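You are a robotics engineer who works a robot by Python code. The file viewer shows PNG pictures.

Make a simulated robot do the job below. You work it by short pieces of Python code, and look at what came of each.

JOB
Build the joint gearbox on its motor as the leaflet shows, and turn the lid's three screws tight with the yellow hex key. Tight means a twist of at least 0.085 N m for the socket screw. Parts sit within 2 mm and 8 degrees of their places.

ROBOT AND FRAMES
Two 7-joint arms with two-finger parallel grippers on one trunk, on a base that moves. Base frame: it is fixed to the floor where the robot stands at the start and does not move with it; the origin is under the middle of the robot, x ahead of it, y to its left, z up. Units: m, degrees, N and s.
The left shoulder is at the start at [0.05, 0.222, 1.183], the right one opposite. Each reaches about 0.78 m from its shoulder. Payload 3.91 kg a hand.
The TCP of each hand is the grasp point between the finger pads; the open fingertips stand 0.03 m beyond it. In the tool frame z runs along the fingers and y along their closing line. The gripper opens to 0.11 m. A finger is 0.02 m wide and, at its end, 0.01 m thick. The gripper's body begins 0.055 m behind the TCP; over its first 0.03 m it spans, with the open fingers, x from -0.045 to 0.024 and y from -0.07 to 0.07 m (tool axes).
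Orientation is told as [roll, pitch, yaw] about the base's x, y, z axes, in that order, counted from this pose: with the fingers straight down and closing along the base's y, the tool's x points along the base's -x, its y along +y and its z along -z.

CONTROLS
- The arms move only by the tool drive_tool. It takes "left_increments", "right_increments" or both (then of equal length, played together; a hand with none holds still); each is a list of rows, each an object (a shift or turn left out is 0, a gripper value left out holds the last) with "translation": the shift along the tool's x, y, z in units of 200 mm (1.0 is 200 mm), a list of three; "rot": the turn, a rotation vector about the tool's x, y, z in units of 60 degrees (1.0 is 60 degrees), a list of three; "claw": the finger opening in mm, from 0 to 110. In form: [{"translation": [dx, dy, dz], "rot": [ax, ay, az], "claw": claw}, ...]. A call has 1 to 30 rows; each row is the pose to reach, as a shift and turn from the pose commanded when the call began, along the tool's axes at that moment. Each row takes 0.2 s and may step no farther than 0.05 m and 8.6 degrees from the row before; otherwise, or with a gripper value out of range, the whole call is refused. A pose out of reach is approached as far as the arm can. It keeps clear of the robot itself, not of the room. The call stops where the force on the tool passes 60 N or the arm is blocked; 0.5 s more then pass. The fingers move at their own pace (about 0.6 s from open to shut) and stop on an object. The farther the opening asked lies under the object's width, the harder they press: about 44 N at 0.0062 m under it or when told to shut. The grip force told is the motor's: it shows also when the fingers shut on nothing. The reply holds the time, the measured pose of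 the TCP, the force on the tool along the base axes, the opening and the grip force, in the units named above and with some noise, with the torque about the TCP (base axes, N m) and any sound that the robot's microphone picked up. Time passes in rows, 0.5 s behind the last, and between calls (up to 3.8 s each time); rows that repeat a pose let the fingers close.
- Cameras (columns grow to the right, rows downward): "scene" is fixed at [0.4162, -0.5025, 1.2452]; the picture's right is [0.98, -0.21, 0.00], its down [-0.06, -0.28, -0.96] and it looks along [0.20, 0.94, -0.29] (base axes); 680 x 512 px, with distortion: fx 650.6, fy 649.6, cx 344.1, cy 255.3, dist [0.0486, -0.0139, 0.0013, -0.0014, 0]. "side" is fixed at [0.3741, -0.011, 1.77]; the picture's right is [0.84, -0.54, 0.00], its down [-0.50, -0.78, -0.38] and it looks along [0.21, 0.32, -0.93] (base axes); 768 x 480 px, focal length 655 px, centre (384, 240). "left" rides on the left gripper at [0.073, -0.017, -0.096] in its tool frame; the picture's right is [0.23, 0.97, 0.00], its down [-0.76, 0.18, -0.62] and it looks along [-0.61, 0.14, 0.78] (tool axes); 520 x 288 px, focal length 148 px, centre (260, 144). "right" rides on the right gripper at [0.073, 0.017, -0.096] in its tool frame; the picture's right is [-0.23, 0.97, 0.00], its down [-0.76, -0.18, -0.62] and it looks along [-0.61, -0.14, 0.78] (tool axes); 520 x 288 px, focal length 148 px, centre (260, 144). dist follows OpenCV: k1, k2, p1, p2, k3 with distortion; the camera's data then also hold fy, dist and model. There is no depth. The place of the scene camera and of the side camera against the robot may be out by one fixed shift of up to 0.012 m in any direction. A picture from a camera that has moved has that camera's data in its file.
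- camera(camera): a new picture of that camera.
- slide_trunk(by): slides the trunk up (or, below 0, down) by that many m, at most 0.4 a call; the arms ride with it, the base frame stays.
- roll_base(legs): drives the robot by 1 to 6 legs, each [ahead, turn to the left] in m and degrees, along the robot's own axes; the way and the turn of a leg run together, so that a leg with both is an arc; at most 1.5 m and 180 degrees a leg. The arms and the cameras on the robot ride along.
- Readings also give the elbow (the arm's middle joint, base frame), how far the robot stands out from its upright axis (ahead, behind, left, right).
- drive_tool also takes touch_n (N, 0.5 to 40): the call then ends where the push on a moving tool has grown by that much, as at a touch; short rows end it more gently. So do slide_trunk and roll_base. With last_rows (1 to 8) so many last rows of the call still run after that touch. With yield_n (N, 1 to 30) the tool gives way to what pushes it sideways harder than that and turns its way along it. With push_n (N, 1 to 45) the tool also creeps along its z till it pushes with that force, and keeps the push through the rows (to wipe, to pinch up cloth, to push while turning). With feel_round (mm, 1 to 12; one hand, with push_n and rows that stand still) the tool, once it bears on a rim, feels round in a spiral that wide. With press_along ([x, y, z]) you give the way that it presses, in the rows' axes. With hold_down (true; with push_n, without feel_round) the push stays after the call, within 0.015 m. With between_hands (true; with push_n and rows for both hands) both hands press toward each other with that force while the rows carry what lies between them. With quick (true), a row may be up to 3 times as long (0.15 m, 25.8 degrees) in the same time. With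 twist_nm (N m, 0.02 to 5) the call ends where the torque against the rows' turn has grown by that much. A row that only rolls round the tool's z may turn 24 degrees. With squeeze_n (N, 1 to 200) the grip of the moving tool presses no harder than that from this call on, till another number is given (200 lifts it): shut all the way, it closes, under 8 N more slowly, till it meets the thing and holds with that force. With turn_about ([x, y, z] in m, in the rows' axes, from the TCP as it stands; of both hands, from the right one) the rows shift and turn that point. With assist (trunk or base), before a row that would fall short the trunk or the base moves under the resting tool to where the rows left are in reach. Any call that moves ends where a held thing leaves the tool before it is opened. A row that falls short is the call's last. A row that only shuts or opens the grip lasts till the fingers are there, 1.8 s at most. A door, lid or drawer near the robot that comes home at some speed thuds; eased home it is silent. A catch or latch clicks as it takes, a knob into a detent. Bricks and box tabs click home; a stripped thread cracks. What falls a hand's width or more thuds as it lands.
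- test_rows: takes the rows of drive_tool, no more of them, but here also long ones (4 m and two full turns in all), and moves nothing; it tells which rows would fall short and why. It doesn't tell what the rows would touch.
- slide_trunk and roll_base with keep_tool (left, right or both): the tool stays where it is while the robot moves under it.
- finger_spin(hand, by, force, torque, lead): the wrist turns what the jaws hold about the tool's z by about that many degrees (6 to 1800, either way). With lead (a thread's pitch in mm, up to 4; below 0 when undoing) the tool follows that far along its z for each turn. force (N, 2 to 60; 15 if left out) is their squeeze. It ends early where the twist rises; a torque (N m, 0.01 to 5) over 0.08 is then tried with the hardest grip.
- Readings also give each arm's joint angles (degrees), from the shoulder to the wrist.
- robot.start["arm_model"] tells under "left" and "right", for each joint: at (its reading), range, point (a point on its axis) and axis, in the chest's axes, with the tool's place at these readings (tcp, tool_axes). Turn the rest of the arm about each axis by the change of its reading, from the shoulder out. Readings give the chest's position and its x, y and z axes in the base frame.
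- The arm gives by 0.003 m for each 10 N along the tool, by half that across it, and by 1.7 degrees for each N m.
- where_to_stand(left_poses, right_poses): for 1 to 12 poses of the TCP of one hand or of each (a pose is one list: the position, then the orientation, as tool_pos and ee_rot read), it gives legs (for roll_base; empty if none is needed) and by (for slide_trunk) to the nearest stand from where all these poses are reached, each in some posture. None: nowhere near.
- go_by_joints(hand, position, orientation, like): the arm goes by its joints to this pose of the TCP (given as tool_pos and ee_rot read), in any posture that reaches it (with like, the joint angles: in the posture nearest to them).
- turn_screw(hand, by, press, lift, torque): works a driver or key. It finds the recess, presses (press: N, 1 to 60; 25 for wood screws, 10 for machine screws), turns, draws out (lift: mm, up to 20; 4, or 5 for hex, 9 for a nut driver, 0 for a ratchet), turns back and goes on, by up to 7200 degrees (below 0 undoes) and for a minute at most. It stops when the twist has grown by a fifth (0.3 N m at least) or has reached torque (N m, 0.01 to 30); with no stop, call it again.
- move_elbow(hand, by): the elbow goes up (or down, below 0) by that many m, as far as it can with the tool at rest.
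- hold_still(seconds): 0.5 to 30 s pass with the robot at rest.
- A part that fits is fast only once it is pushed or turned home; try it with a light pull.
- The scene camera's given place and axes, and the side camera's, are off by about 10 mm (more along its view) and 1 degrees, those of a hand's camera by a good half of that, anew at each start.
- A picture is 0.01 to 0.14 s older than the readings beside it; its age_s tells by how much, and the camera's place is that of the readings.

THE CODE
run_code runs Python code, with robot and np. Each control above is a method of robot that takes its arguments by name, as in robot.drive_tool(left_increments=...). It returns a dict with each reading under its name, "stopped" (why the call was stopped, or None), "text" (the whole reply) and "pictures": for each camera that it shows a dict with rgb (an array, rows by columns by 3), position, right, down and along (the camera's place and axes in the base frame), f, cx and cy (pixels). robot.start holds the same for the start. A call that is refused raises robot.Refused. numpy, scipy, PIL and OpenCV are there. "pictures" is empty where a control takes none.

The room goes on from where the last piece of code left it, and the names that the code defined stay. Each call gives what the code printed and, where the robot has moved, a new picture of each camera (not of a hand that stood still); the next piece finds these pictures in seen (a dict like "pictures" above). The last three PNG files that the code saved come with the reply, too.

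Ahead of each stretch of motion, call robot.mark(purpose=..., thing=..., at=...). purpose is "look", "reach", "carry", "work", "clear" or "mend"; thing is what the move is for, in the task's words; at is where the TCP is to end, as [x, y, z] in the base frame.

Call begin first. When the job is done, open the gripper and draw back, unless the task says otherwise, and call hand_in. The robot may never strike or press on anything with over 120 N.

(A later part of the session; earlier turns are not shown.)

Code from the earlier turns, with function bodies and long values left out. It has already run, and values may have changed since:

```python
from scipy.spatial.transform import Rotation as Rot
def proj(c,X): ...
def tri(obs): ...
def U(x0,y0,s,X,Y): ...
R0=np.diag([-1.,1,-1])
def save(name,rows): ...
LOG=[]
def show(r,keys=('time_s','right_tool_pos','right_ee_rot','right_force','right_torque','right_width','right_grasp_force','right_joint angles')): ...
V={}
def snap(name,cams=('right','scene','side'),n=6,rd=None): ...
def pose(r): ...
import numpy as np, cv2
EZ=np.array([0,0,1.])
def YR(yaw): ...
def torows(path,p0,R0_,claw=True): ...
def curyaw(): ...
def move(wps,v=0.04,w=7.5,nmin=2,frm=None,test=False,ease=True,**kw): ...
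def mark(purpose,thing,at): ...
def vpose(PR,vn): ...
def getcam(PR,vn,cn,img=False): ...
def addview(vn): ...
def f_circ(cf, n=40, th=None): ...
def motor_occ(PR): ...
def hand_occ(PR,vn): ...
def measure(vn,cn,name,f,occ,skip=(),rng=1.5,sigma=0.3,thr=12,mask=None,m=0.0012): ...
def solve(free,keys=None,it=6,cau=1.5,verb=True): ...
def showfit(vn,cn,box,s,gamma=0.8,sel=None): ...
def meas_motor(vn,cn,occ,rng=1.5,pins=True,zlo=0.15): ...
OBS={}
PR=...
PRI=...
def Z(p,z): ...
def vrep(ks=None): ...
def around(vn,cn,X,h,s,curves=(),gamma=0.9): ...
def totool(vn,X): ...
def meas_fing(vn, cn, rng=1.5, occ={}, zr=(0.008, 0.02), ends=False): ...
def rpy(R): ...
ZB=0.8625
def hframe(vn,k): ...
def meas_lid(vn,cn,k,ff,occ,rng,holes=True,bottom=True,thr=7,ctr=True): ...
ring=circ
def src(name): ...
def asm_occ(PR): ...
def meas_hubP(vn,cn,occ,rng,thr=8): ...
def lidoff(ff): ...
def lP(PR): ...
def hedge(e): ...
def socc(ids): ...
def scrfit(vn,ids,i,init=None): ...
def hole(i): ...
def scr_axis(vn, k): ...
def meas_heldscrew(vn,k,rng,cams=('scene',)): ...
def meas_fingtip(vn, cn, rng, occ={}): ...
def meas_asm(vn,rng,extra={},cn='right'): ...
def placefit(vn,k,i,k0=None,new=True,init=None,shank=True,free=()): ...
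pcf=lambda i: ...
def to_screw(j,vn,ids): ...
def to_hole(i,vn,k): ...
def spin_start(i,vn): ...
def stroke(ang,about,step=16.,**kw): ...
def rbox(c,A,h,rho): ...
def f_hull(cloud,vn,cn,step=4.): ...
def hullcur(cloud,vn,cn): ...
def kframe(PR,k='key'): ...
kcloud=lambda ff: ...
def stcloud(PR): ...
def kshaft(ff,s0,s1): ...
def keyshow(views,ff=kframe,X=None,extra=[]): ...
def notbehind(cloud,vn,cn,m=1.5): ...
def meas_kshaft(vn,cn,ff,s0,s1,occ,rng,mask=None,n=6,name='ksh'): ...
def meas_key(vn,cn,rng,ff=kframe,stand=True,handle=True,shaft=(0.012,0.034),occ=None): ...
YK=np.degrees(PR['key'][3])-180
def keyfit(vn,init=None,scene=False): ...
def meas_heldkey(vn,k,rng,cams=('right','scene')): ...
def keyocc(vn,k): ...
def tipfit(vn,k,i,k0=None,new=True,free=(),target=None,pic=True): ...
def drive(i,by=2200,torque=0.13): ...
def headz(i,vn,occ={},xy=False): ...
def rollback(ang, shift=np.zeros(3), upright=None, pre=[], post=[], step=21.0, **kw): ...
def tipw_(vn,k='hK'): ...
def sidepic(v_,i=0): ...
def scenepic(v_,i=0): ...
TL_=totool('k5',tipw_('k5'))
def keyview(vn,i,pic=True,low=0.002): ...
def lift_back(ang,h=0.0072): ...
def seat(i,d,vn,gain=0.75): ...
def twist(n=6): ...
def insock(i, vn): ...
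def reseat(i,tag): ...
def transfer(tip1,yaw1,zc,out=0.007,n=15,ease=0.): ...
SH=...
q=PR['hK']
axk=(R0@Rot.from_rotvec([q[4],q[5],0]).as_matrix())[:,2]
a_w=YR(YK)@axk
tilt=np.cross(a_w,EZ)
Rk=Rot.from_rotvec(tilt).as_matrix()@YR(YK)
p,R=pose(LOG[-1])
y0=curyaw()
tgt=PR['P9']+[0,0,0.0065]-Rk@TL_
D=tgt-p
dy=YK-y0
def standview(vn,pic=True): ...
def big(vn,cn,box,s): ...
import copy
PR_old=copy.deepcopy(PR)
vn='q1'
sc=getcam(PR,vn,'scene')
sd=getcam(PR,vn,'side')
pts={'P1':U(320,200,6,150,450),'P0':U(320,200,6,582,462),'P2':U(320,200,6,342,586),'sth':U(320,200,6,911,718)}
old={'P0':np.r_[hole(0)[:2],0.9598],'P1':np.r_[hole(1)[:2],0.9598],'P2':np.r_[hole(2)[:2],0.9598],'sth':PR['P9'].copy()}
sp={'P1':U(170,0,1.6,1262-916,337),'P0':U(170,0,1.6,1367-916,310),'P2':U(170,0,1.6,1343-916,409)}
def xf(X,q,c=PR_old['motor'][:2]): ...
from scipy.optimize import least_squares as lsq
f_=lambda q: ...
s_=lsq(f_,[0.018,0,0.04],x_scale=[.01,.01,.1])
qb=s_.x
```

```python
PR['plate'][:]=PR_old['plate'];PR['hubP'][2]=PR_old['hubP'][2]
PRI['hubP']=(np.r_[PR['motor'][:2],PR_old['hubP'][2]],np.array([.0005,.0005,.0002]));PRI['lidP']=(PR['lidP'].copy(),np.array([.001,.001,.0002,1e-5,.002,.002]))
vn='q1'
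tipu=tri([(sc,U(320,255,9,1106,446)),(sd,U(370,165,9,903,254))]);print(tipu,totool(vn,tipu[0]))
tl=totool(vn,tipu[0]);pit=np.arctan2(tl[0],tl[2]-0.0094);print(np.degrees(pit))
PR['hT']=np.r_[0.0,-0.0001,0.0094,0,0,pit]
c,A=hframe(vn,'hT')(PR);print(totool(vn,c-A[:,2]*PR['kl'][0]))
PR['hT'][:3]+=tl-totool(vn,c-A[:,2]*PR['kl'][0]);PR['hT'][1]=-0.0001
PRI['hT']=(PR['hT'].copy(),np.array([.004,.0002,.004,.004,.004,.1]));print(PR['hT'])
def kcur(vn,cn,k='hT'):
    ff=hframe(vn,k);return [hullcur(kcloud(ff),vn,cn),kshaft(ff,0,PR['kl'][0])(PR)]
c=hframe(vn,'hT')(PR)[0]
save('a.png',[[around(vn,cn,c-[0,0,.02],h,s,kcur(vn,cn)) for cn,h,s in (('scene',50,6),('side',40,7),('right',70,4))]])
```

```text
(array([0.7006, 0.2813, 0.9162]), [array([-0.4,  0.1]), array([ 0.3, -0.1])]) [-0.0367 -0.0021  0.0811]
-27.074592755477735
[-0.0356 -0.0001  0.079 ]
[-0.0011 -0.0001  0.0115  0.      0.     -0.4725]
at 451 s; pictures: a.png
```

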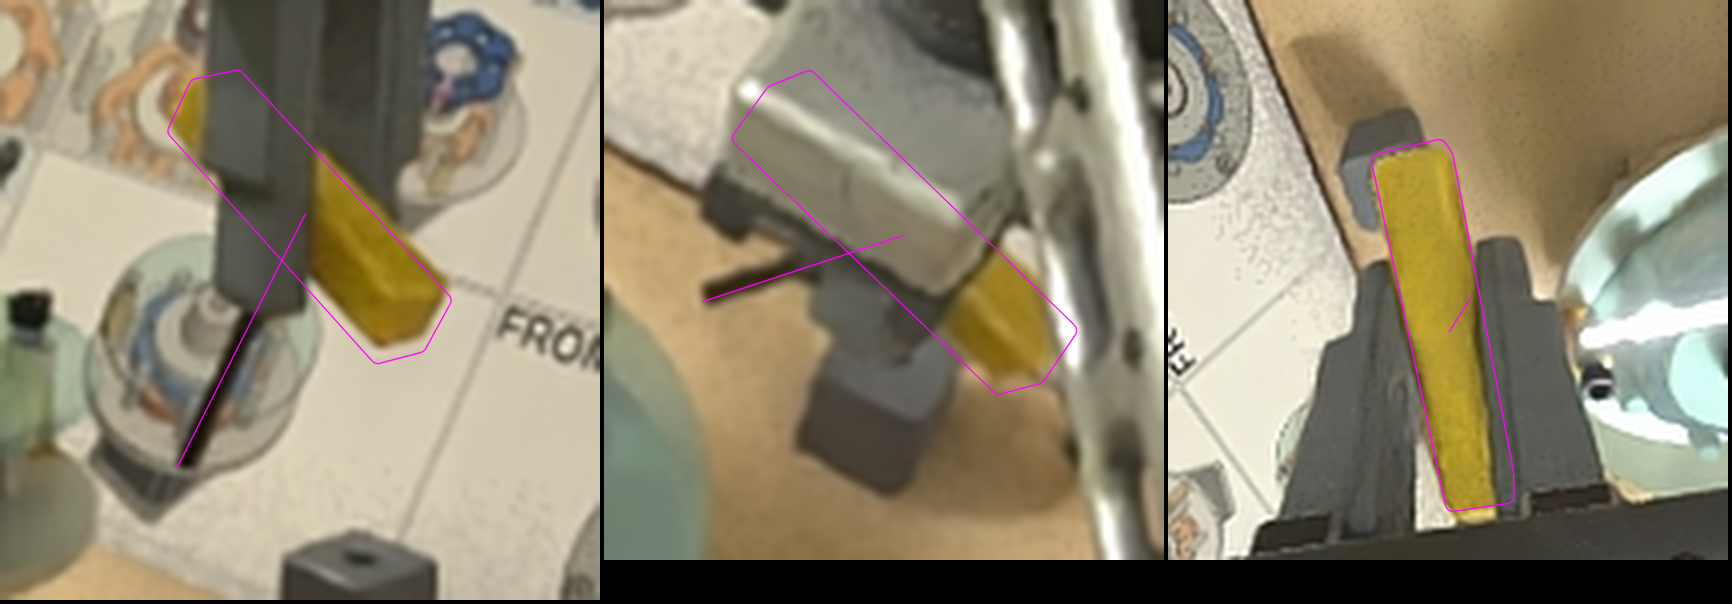

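```python
def meas_tk(vn,k,rng,side=True,dep=0.):
    ff=hframe(vn,k);o=hand_occ(PR,vn);L=PR['kl'][0]-dep
    for cn in ('right','scene'): measure(vn,cn,'kh',f_hull(kcloud(ff),vn,cn),o,(),rng,0.35,14)
    if L>0.036: meas_kshaft(vn,'scene',ff,0.026,L-(0.003 if dep==0 else 0.006),o,min(rng,2),n=14)
    if side: meas_kshaft(vn,'side',ff,0.052,L-0.003,o,min(rng,2),n=6)
    if dep==0:
        for cn in ('scene','side') if side else ('scene',):
            cp=getcam(PR,vn,cn)['position'];c,A=ff(PR);d=c-cp;nn=np.cross(A[:,2],d);nn/=np.linalg.norm(nn);m=np.cross(nn,A[:,2]);m*=np.sign(m@d)*np.sign(d@A[:,2])
            def g(PR,nn=nn,m=m):
                c,A=ff(PR);return np.array([c-A[:,2]*PR['kl'][0]+nn*u+m*0.002 for u in (-.0008,0,.0008)]),np.tile(nn,(3,1))
            measure(vn,cn,'ktip',g,o,(),rng,0.35,14)
def tkocc(vn,k):
    c,A=hframe(vn,k)(PR);return {'kk%d'%i:((c+A[:,0]*x)[0],(c+A[:,0]*x)[1],0.0098,(c+A[:,0]*x)[2]-0.01,(c+A[:,0]*x)[2]+0.01) for i,x in enumerate(np.linspace(-0.033,0.033,9))}
PR['hT'][:]=[0.0,-0.0001,0.0102,PR['hK'][3],PR['hK'][4],np.radians(-25.5)];PRI['hT']=(PR['hT'].copy(),np.array([.004,.0002,.004,.003,.003,.1]))
for rng in (3.5,2.5,1.5,1.0):
    ko=tkocc(vn,'hT');meas_asm(vn,rng,ko);meas_fing(vn,'scene',rng,ko,zr=(0.021,0.028));meas_fingtip(vn,'scene',rng)
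    meas_tk(vn,'hT',rng)
    nb=notbehind(kcloud(hframe(vn,'hT')),vn,'right')
    measure(vn,'right','kst',f_hull(stcloud,vn,'right'),hand_occ(PR,vn),(),rng,0.35,14,mask=lambda X,c:nb(X,c)&(X[:,2]>ZB+0.002))
    measure(vn,'side','kst',f_hull(stcloud,vn,'side'),hand_occ(PR,vn),(),rng,0.35,14,mask=lambda X,c:(X[:,2]<0.895)&(X[:,2]>ZB+0.002))
    solve(['v_'+vn,'hT','motor','hubP','lidP','stand'],verb=(rng==1.0))
vrep([vn]);print(np.degrees(PR['hT'][3:]),'stand rel motor',np.linalg.norm(PR['stand'][:2]-PR['motor'][:2]),np.linalg.norm(PR_old['stand'][:2]-PR_old['motor'][:2]),np.degrees(PR['stand'][3]),np.degrees(PR['motor'][2]))
save('a.png',[[showfit(vn,'scene',(425,225,505,360),6),showfit(vn,'side',(460,170,530,230),8),showfit(vn,'right',(220,60,420,200),4)]])
print([(j['range'],j['at']) for j in robot.start['arm_model']['right']['joints']] if 'joints' in robot.start['arm_model']['right'] else robot.start['arm_model']['right'])
```

```text
n 518 mad 0.47
   v_q1 [-0.0001  0.0004  0.      0.0004 -0.0003 -0.0005] +- [0.13 0.18 0.2  1.37 1.13 1.33]
   hT [-0.0013 -0.0001  0.009  -0.0068 -0.0071 -0.4356] +- [0.18 0.11 0.3  2.61 2.67 3.55]
   motor [ 0.6092  0.2669 -1.132 ] +- [0.08 0.11 2.31]
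   hubP [0.6091 0.2675 0.9478] +- [0.11 0.13 0.14]
   lidP [ 0.6093  0.2674  0.9537  0.2224  0.0011 -0.0018] +- [0.07 0.1  0.08 0.01 1.36 1.31]
   stand [ 0.7327  0.255   0.9029 -1.1228] +- [0.17 0.32 0.1  4.93]
q1 fit-reading [-1.62  0.53 -0.13] fit-given [1.4  0.32 0.16] rot [ 0.02 -0.02 -0.03]
[ -0.392   -0.4046 -24.9598] stand rel motor 0.12398368134471206 0.12326223444884218 -64.33155172209419 -64.85820091501029
{'at': [99.27, 15.38, -75.74, 80.01, -83.73, 107.88, -113.28], 'range': [[-66.0, 170.0], [-23.0, 147.0], [-147.0, 147.0], [2.0, 144.0], [-164.0, 164.0], [-115.0, 115.0], [-172.0, 172.0]], 'point': [[0.05, -0.1578, 0.0], [0.05, -0.2222, 0.0], [0.135, -0.2459, 0.0139], [0.3375, -0.2825, 0.0519], [0.3901, -0.2104, 0.0823], [0.4637, -0.0392, 0.1425], [0.4637, -0.0391, 0.0875]], 'axis': [[0.0, -1.0, 0.0], [0.1612, 0.0, -0.9869], [0.9516, -0.2653, 0.1554], [-0.2207, -0.2376, 0.946], [0.3758, 0.8743, 0.3072], [-0.9188, 0.3948, 0.0003], [-0.0002, 0.0003, -1.0]], 'slides': [False, False, False, False, False, False, False], 'tcp': [0.4637, -0.0391, -0.0475], 'tool_axes': [[-1.0, -0.0005, 0.0002], [-0.0005, 1.0, 0.0003], [-0.0002, 0.0003, -1.0]]}
at 451 s; pictures: a.png
```

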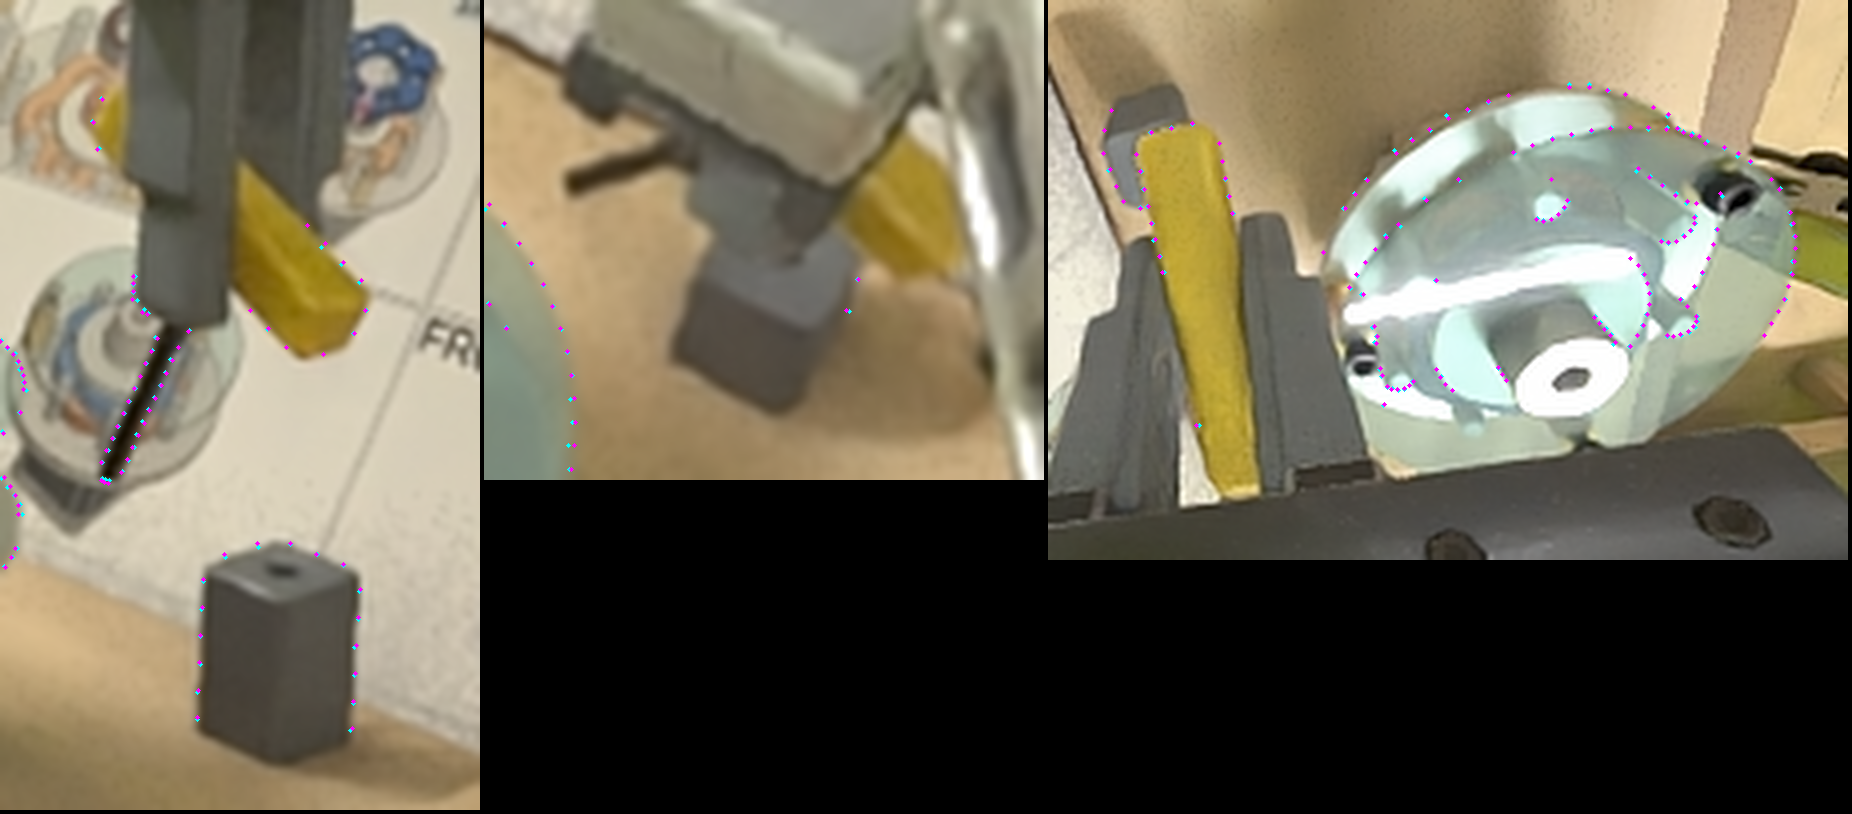

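```python
ff=hframe(vn,'hT')
for rng in (1.5,1.0):
    meas_kshaft(vn,'side',ff,0.056,0.075,{},rng,n=6)
    cp=getcam(PR,vn,'side')['position'];c,A=ff(PR);d_=c-cp;nn=np.cross(A[:,2],d_);nn/=np.linalg.norm(nn);m_=np.cross(nn,A[:,2]);m_*=np.sign(m_@d_)*np.sign(d_@A[:,2])
    def g_(PR,nn=nn,m=m_):
        c,A=ff(PR);return np.array([c-A[:,2]*PR['kl'][0]+nn*u+m*0.002 for u in (-.0008,0,.0008)]),np.tile(nn,(3,1))
    measure(vn,'side','ktip',g_,{},(),rng+0.5,0.4,14)
    measure(vn,'side','kst',f_hull(stcloud,vn,'side'),{},(),rng,0.35,14,mask=lambda X,c:(X[:,2]<0.896))
    solve(['v_'+vn,'hT','motor','hubP','lidP','stand'],verb=(rng==1.0))
PR['P9']=np.r_[PR['stand'][:2]+[-0.0003,-0.0001],0.903];print(PR['P9'],xf(PR_old['P9'],np.r_[PR['motor'][:2]-PR_old['motor'][:2],np.radians(2.45)]))
def keypose(k,tip,ang):
    q=PR[k];Rl=R0@Rot.from_rotvec([q[4],q[5],0]).as_matrix()@Rot.from_euler('z',q[3]).as_matrix()   # key axes in tool
    Rw=Rot.from_euler('z',ang).as_matrix()@Rl.T;tl=q[:3]-Rl[:,2]*PR['kl'][0]
    return tip-Rw@tl,Rw,tl
c,A=ff(PR);print(np.degrees(np.arctan2(A[1,0],A[0,0])))
KA=PR['stand'][3]+np.pi
pt,Rt_,TLT=keypose('hT',PR['P9']+[0,0,0.007],KA);print(pt,rpy(Rt_),TLT)
p,R=vpose(PR,vn);t0=p+R@TLT;t1=PR['P9']+[0,0,0.007];print(t0,t1)
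from scipy.spatial.transform import Slerp
sl=Slerp([0,1],Rot.from_matrix([R,Rt_]));n=9;sp=np.ones(n);sp[0]=sp[-1]=0.35;sp[1]=sp[-2]=0.75;ss=np.cumsum(sp)/sp.sum()
path=[]
for s in ss:
    Rq=sl([s]).as_matrix()[0];tp=t0+(t1-t0)*s+[0,0,0.007*np.sin(np.pi*s**1.5)];path.append((tp-Rq@TLT,Rq,None))
deep=[(pt-[0,0,z],Rt_,None) for z in (0.015,0.03,0.048)]
print(robot.test_rows(right_increments=torows(path+deep,p,R,False))['text'])
save('a.png',[[showfit(vn,'side',(460,170,530,230),10),around(vn,'scene',PR['P9'],14,20,[ring(PR['P9'],0.0033)],gamma=0.6)]])
```

```text
n 541 mad 0.48
   v_q1 [ 0.0001  0.0006  0.0002  0.0002 -0.0003  0.0002] +- [0.12 0.18 0.19 1.37 1.12 1.27]
   hT [-0.0015 -0.0003  0.0094 -0.0082 -0.0131 -0.4461] +- [0.17 0.1  0.27 2.59 2.21 2.95]
   motor [ 0.6093  0.267  -1.1318] +- [0.08 0.11 2.31]
   hubP [0.6092 0.2676 0.9478] +- [0.1  0.13 0.14]
   lidP [ 0.6093  0.2674  0.9537  0.2224  0.0011 -0.0018] +- [0.07 0.1  0.08 0.01 1.36 1.31]
   stand [ 0.7325  0.2545  0.903  -1.1219] +- [0.16 0.26 0.1  4.89]
[0.7322 0.2544 0.903 ] [0.7315 0.2538 0.903 ]
112.22521337377309
[0.7309 0.2568 0.9973] [  0.8   25.56 116.37] [-0.0352 -0.0012  0.0799]
[0.7005 0.2802 0.9176] [0.7322 0.2544 0.91  ]
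every row is in reach
at 451 s; pictures: scene, side, a.png
```

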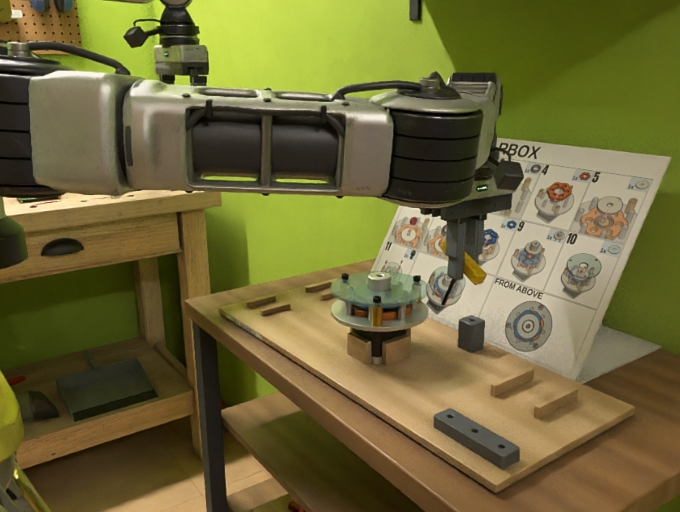

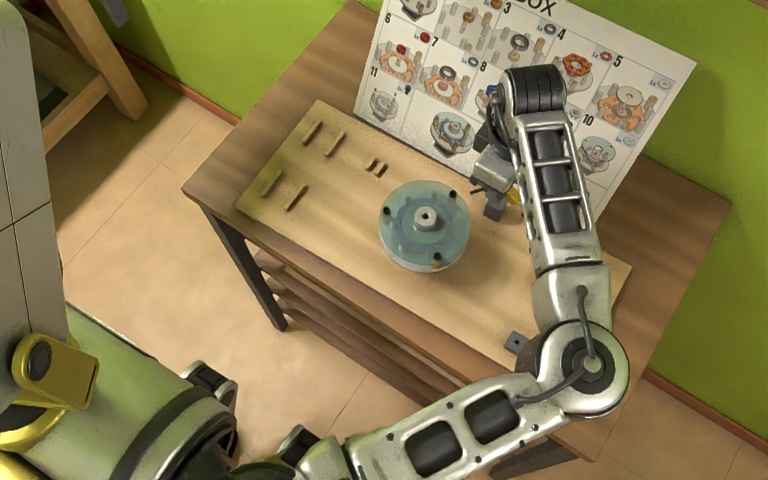

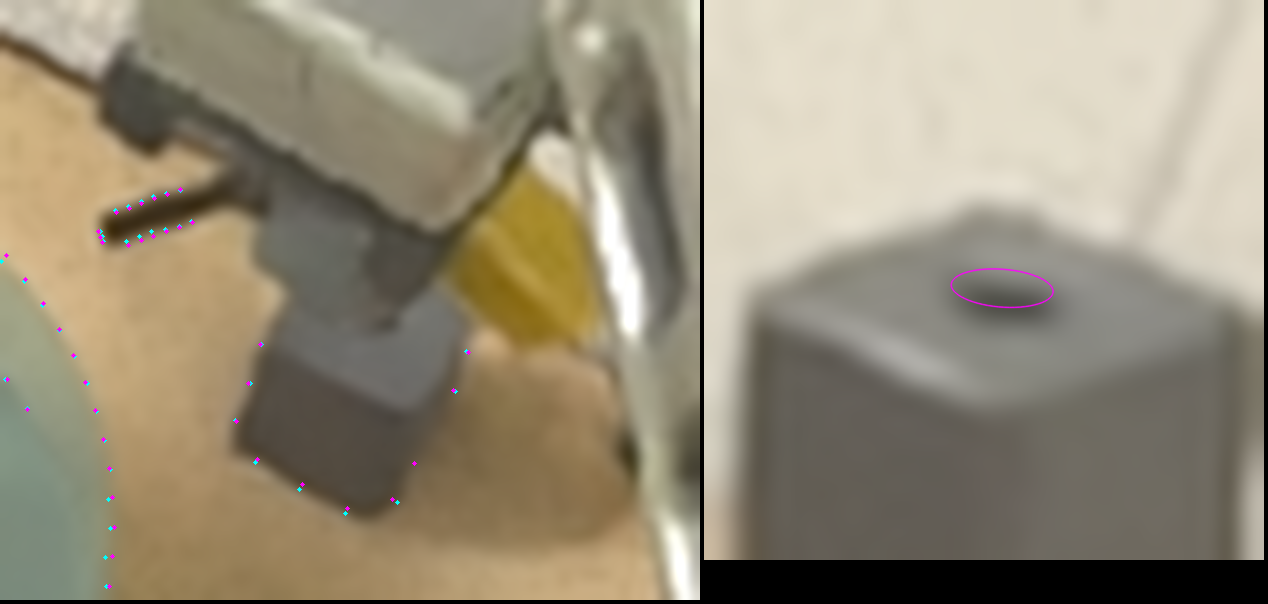

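```python
for n in ['torows','move','nudge','pushin','snap','addview','vpose','keypose','meas_tk','tkocc','meas_asm','f_hull','tipw_','hand_occ','ftip','big','showfit','solve','vrep']:
    try:
        print('#',n); 
        s=src(n)
        if s: print(s)
    except Exception as e: print(n,'ERR',e)
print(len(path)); 
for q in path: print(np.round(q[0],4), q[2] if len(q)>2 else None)
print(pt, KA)
```

```text
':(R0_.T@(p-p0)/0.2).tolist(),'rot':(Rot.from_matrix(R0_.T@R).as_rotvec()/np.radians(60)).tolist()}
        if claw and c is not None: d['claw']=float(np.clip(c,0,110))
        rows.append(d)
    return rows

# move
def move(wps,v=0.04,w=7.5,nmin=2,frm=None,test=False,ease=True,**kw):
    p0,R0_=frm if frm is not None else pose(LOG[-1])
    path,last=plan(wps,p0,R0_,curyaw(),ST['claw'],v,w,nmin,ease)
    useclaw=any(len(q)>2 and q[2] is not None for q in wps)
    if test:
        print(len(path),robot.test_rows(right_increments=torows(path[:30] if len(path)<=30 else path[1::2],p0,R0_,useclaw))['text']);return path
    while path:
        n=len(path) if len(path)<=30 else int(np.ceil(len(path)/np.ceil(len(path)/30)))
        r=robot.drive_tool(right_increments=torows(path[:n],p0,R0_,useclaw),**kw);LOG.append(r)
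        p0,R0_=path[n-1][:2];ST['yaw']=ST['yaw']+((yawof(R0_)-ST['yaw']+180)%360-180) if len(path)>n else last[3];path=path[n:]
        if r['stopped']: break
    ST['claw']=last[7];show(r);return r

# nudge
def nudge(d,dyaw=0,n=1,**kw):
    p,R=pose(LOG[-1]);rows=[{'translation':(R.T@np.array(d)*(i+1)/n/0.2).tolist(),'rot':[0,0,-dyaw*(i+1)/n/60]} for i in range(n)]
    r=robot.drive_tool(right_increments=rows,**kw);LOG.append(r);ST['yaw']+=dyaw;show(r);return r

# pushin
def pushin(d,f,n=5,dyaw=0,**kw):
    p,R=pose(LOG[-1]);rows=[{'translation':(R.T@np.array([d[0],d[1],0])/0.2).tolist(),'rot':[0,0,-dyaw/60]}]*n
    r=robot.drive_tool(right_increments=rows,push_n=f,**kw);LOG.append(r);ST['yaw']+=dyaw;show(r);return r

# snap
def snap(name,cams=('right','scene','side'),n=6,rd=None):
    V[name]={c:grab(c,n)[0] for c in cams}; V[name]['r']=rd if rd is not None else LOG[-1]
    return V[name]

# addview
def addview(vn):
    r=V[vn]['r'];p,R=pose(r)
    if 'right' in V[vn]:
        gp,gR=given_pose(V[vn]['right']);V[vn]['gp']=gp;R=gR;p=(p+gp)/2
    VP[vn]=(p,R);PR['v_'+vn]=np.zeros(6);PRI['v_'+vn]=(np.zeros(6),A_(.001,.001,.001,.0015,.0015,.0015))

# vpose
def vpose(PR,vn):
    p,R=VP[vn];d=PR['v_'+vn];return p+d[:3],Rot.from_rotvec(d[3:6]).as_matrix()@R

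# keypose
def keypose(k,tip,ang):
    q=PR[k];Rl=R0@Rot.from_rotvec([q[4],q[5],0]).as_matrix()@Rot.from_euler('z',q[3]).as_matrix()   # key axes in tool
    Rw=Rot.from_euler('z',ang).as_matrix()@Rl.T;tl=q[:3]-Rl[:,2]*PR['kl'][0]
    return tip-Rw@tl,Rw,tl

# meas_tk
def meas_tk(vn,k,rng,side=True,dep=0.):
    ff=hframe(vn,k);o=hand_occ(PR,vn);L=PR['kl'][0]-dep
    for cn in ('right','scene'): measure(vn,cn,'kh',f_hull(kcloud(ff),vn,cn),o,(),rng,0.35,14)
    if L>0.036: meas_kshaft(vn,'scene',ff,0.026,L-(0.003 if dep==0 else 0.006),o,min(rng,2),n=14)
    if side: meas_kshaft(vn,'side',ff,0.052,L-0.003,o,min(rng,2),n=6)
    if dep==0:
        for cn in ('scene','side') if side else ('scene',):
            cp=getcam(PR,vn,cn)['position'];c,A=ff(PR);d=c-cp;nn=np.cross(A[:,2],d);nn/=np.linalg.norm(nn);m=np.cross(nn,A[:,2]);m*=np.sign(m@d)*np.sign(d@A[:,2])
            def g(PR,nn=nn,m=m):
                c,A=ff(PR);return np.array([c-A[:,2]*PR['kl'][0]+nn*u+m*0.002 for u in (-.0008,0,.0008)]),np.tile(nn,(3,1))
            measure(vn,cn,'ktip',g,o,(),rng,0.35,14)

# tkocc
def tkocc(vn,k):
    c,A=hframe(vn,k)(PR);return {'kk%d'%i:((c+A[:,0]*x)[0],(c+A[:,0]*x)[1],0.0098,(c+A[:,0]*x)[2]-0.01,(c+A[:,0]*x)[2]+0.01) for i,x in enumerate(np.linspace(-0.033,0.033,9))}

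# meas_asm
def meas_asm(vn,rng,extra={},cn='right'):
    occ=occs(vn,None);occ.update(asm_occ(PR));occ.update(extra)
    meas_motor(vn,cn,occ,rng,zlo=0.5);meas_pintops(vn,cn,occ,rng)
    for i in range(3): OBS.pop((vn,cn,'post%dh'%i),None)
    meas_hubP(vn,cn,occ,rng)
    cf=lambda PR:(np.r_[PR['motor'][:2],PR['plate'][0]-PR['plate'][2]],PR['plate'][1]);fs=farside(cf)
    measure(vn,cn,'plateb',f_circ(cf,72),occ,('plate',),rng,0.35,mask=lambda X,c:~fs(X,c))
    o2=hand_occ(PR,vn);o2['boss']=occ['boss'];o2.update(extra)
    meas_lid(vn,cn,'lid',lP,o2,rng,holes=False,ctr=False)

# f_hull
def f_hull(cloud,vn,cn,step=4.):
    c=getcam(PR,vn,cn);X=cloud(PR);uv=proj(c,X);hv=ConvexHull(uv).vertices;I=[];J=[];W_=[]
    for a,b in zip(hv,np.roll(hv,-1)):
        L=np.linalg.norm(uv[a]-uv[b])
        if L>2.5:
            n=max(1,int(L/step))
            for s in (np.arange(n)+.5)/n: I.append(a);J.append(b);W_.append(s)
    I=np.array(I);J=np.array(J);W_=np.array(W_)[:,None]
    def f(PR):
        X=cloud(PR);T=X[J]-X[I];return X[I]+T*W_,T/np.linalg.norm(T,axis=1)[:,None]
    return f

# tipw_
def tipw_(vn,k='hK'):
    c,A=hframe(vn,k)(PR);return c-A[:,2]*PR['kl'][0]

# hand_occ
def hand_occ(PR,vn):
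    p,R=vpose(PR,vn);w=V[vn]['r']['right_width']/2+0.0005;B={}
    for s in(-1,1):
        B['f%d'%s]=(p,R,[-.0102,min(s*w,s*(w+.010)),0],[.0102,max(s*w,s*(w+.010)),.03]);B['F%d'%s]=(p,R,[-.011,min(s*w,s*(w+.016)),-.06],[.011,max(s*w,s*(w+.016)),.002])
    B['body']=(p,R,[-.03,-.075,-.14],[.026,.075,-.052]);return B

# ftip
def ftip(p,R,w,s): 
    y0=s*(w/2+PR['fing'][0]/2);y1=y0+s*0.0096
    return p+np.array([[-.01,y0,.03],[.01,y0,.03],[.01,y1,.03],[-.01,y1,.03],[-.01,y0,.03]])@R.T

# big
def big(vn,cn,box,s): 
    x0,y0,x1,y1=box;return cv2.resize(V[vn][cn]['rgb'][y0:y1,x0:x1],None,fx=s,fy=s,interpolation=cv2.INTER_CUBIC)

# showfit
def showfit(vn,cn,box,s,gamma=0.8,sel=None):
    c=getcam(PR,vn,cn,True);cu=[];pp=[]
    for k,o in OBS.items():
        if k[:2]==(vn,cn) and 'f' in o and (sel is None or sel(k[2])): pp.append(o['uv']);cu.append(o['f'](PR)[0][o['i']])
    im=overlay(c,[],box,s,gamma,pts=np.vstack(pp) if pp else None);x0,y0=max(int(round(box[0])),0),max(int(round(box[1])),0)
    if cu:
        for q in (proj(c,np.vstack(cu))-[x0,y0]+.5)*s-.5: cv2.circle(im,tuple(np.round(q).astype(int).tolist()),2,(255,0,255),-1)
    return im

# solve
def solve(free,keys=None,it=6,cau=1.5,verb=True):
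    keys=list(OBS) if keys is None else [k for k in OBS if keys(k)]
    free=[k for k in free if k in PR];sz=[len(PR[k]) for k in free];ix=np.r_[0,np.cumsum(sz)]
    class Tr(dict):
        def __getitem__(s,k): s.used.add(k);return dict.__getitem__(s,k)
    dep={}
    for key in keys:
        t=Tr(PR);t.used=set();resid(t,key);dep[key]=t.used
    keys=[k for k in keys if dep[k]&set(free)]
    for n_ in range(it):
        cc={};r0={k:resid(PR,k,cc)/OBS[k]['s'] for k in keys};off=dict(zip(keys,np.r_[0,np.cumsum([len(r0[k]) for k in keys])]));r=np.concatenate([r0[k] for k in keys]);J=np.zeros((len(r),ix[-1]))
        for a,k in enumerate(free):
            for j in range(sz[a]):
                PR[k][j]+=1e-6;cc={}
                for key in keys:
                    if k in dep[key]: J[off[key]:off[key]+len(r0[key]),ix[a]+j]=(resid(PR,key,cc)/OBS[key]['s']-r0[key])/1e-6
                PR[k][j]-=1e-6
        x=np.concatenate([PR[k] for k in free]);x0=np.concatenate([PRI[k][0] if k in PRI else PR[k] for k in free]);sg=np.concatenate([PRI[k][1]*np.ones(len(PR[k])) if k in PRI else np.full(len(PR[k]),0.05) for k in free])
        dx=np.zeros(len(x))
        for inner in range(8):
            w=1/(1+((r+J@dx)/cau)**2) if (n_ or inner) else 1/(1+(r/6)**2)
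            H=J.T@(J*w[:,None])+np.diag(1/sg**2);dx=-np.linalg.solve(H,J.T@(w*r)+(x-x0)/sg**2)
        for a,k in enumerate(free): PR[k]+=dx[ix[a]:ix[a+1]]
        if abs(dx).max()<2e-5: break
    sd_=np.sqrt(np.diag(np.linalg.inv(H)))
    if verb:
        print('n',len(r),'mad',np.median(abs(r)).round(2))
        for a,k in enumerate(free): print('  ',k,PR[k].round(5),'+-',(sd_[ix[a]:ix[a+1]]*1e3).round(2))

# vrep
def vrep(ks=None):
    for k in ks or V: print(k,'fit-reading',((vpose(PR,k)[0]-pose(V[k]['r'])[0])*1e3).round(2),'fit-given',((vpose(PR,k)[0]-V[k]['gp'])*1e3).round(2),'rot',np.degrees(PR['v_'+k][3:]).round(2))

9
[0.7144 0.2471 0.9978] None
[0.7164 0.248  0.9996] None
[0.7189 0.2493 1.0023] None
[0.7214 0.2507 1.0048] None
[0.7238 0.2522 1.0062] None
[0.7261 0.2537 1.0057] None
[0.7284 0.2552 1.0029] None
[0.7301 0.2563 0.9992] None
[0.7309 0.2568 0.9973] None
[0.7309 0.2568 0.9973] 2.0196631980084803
at 451 s; pictures: none, as the robot has not moved
```

```python
p,R=vpose(PR,'q1')
q=PR['hT'];Rl=R0@Rot.from_rotvec([q[4],q[5],0]).as_matrix()@Rot.from_euler('z',q[3]).as_matrix()
print(src('hframe'))
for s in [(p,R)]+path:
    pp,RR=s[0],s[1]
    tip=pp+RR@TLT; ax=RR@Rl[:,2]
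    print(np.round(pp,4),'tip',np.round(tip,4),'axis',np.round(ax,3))
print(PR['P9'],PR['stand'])
save('a',big('q1','scene',(330,120,560,330),4)) if False else None
print(src('save'))
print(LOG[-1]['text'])
```

```text
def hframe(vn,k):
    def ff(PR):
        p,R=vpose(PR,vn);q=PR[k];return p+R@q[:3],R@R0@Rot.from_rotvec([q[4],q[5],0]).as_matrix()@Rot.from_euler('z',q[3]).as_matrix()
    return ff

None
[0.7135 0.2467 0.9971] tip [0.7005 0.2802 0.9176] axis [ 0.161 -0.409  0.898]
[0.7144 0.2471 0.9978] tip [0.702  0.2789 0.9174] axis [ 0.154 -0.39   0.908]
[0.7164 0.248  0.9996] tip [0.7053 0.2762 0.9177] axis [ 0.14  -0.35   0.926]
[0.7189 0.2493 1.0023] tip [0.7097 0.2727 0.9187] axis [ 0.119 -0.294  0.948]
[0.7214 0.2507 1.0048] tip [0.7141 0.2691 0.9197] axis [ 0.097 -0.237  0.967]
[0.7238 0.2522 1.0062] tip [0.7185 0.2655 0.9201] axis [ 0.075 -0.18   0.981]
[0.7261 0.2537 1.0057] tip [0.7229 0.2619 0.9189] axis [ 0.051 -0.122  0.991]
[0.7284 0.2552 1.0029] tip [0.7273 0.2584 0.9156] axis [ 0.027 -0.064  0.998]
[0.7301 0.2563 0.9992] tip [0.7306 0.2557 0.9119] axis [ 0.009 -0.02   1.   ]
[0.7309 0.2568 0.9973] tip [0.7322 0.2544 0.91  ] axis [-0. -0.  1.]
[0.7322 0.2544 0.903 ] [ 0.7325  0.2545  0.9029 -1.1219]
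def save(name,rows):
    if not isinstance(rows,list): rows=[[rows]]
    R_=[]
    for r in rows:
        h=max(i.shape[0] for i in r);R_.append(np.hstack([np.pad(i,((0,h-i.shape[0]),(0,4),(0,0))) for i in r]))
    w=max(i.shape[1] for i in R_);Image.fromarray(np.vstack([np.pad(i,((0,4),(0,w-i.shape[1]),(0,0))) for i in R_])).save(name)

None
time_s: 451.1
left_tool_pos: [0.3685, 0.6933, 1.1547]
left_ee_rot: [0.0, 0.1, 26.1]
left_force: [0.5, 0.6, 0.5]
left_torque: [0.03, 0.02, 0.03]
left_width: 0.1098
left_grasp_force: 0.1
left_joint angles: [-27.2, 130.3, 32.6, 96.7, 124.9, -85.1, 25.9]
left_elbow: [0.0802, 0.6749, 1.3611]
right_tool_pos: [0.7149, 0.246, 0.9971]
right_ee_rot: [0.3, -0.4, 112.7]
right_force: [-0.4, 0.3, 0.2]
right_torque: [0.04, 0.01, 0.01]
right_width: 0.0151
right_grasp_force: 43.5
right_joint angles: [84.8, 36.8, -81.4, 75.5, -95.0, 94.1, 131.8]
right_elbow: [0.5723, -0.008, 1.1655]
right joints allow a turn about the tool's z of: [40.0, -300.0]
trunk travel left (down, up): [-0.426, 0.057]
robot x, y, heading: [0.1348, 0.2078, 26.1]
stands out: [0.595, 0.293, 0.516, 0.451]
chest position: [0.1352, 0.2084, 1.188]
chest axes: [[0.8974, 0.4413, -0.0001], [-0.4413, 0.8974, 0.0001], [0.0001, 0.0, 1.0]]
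at 451 s; pictures: none, as the robot has not moved
```

```python
mark('carry','yellow hex key',pt)
p,R=vpose(PR,'q1')
r=robot.drive_tool(right_increments=torows(path,p,R,False));LOG.append(r);show(r)
snap('q2');addview('q2')
print(r['text'])
save('q2.png',[[big('q2','right',(130,20,390,288),3),cv2.resize(V['q2']['scene']['rgb'],None,fx=1.5,fy=1.5)]])
```

```text
None | time_s=453.1 tool_pos=[0.7295, 0.2606, 0.9965] ee_rot=[0.7, 25.8, 116.7] force=[0.6, 0.2, 0.0] torque=[0.0, -0.01, -0.01] width=0.0151 grasp_force=44.1 joint angles=[89.6, 21.9, -93.3, 64.7, -107.9, 104.5, 130.6]
    ["right joints allow a turn about the tool's z of: [40.0, -300.0]"]
time_s: 453.1
left_tool_pos: [0.3684, 0.6935, 1.1546]
left_ee_rot: [0.0, 0.1, 26.1]
left_force: [0.6, 0.7, -0.2]
left_torque: [0.0, 0.01, -0.04]
left_width: 0.1098
left_grasp_force: 0.1
left_joint angles: [-27.2, 130.3, 32.6, 96.7, 124.9, -85.1, 25.9]
left_elbow: [0.0802, 0.6749, 1.3611]
right_tool_pos: [0.7295, 0.2606, 0.9965]
right_ee_rot: [0.7, 25.8, 116.7]
right_force: [0.6, 0.2, 0.0]
right_torque: [0.0, -0.01, -0.01]
right_width: 0.0151
right_grasp_force: 44.1
right_joint angles: [89.6, 21.9, -93.3, 64.7, -107.9, 104.5, 130.6]
right_elbow: [0.5738, 0.0751, 1.1809]
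right joints allow a turn about the tool's z of: [40.0, -300.0]
trunk travel left (down, up): [-0.426, 0.057]
robot x, y, heading: [0.1348, 0.2078, 26.1]
stands out: [0.614, 0.293, 0.516, 0.379]
chest position: [0.1352, 0.2086, 1.188]
chest axes: [[0.8974, 0.4413, -0.0001], [-0.4413, 0.8974, -0.0002], [0.0, 0.0002, 1.0]]
at 453 s; pictures: scene, right, side, q2.png
```

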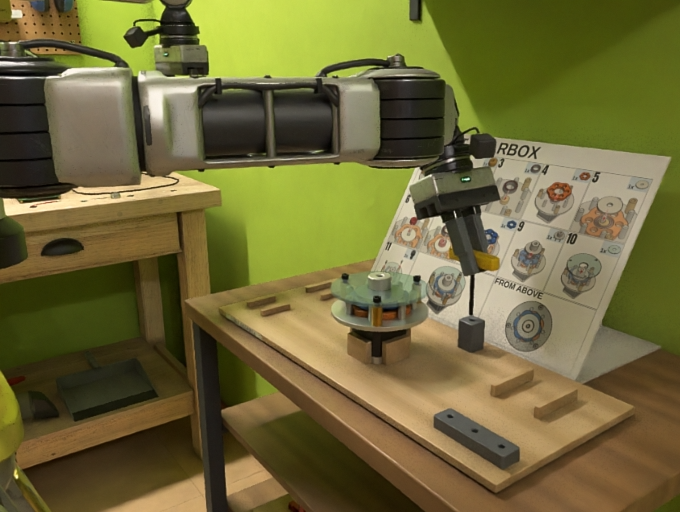

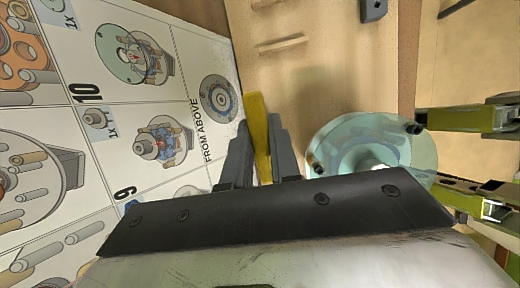

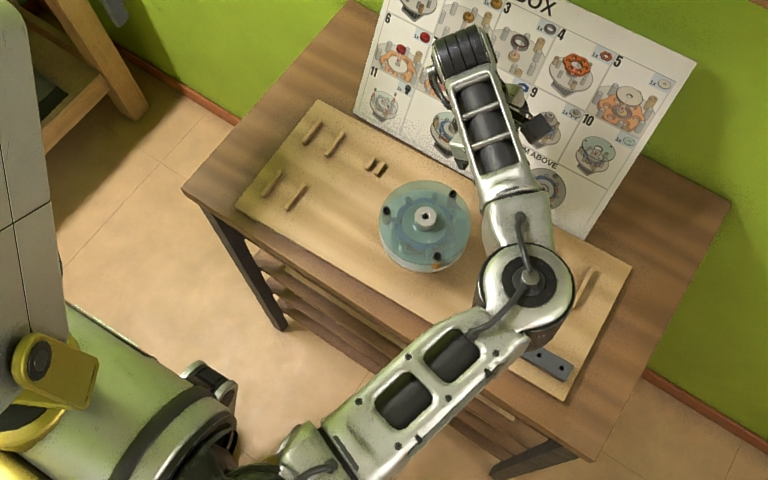

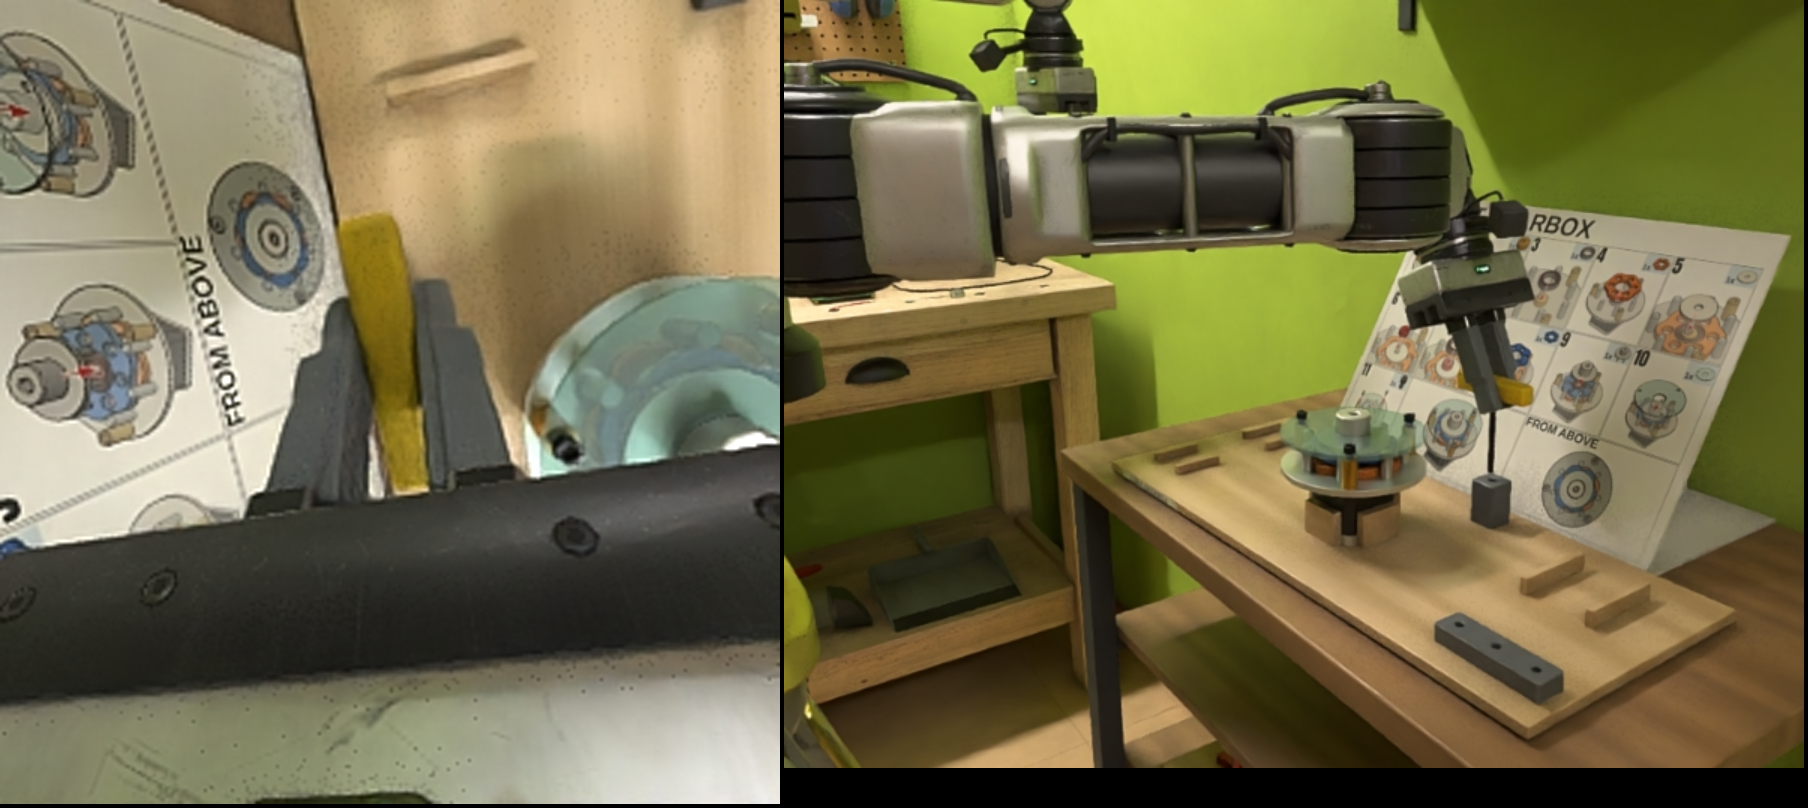

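```python
vn='q2'
print([k for k in OBS if k[0]=='q1'])
for rng in (6,4,2.5,2):
    meas_asm(vn,rng,tkocc(vn,'hT'))
    try: meas_tk(vn,'hT',rng,False,0.)
    except Exception as e: print('tk',e)
    solve(['v_q2'],verb=(rng==2))
vrep(['q1','q2'])
c,A=hframe(vn,'hT')(PR);print('tip',tipw_(vn,'hT').round(4),'axis',A[:,2].round(4),'hole',PR['P9'])
save('q2f.png',[[showfit(vn,'right',(200,60,460,220),4),showfit(vn,'scene',(430,220,520,360),7)]])
```

```text
[('q1', 'scene', 'plate'), ('q1', 'scene', 'plateb'), ('q1', 'scene', 'post0s'), ('q1', 'scene', 'post1s'), ('q1', 'scene', 'post2s'), ('q1', 'scene', 'Pfl'), ('q1', 'scene', 'Pbs'), ('q1', 'scene', 'lido'), ('q1', 'scene', 'lidb'), ('q1', 'side', 'plate'), ('q1', 'side', 'post0s'), ('q1', 'side', 'post1s'), ('q1', 'side', 'post2s'), ('q1', 'side', 'Pfl'), ('q1', 'side', 'Pbs'), ('q1', 'side', 'lido'), ('q1', 'side', 'lidb'), ('q1', 'scene', 'kst'), ('q1', 'right', 'plate'), ('q1', 'right', 'post0s'), ('q1', 'right', 'post0t'), ('q1', 'right', 'post2s'), ('q1', 'right', 'post2t'), ('q1', 'right', 'pin0s'), ('q1', 'right', 'pin2s'), ('q1', 'right', 'pin5s'), ('q1', 'right', 'pin0t'), ('q1', 'right', 'pin1t'), ('q1', 'right', 'pin2t'), ('q1', 'right', 'pin5t'), ('q1', 'right', 'pin6t'), ('q1', 'right', 'Pfl'), ('q1', 'right', 'Pbs'), ('q1', 'right', 'plateb'), ('q1', 'right', 'lido'), ('q1', 'right', 'lidb'), ('q1', 'scene', 'fs1-1'), ('q1', 'scene', 'ftb'), ('q1', 'right', 'kh'), ('q1', 'scene', 'kh'), ('q1', 'scene', 'ksh'), ('q1', 'scene', 'ktip'), ('q1', 'right', 'kst'), ('q1', 'side', 'ksh'), ('q1', 'side', 'ktip'), ('q1', 'side', 'kst')]
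n 171 mad 0.59
   v_q2 [ 0.0001  0.0002  0.0005 -0.0005  0.0001 -0.0024] +- [0.12 0.17 0.13 1.38 1.13 1.16]
q1 fit-reading [-1.41  0.67  0.01] fit-given [1.61 0.46 0.31] rot [ 0.01 -0.02  0.01]
q2 fit-reading [-0.19 -1.65  0.31] fit-given [0.32 2.   0.73] rot [-0.03  0.01 -0.14]
tip [0.7311 0.2561 0.9096] axis [-0.0052  0.0054  1.    ] hole [0.7322 0.2544 0.903 ]
at 453 s; pictures: q2f.png
```

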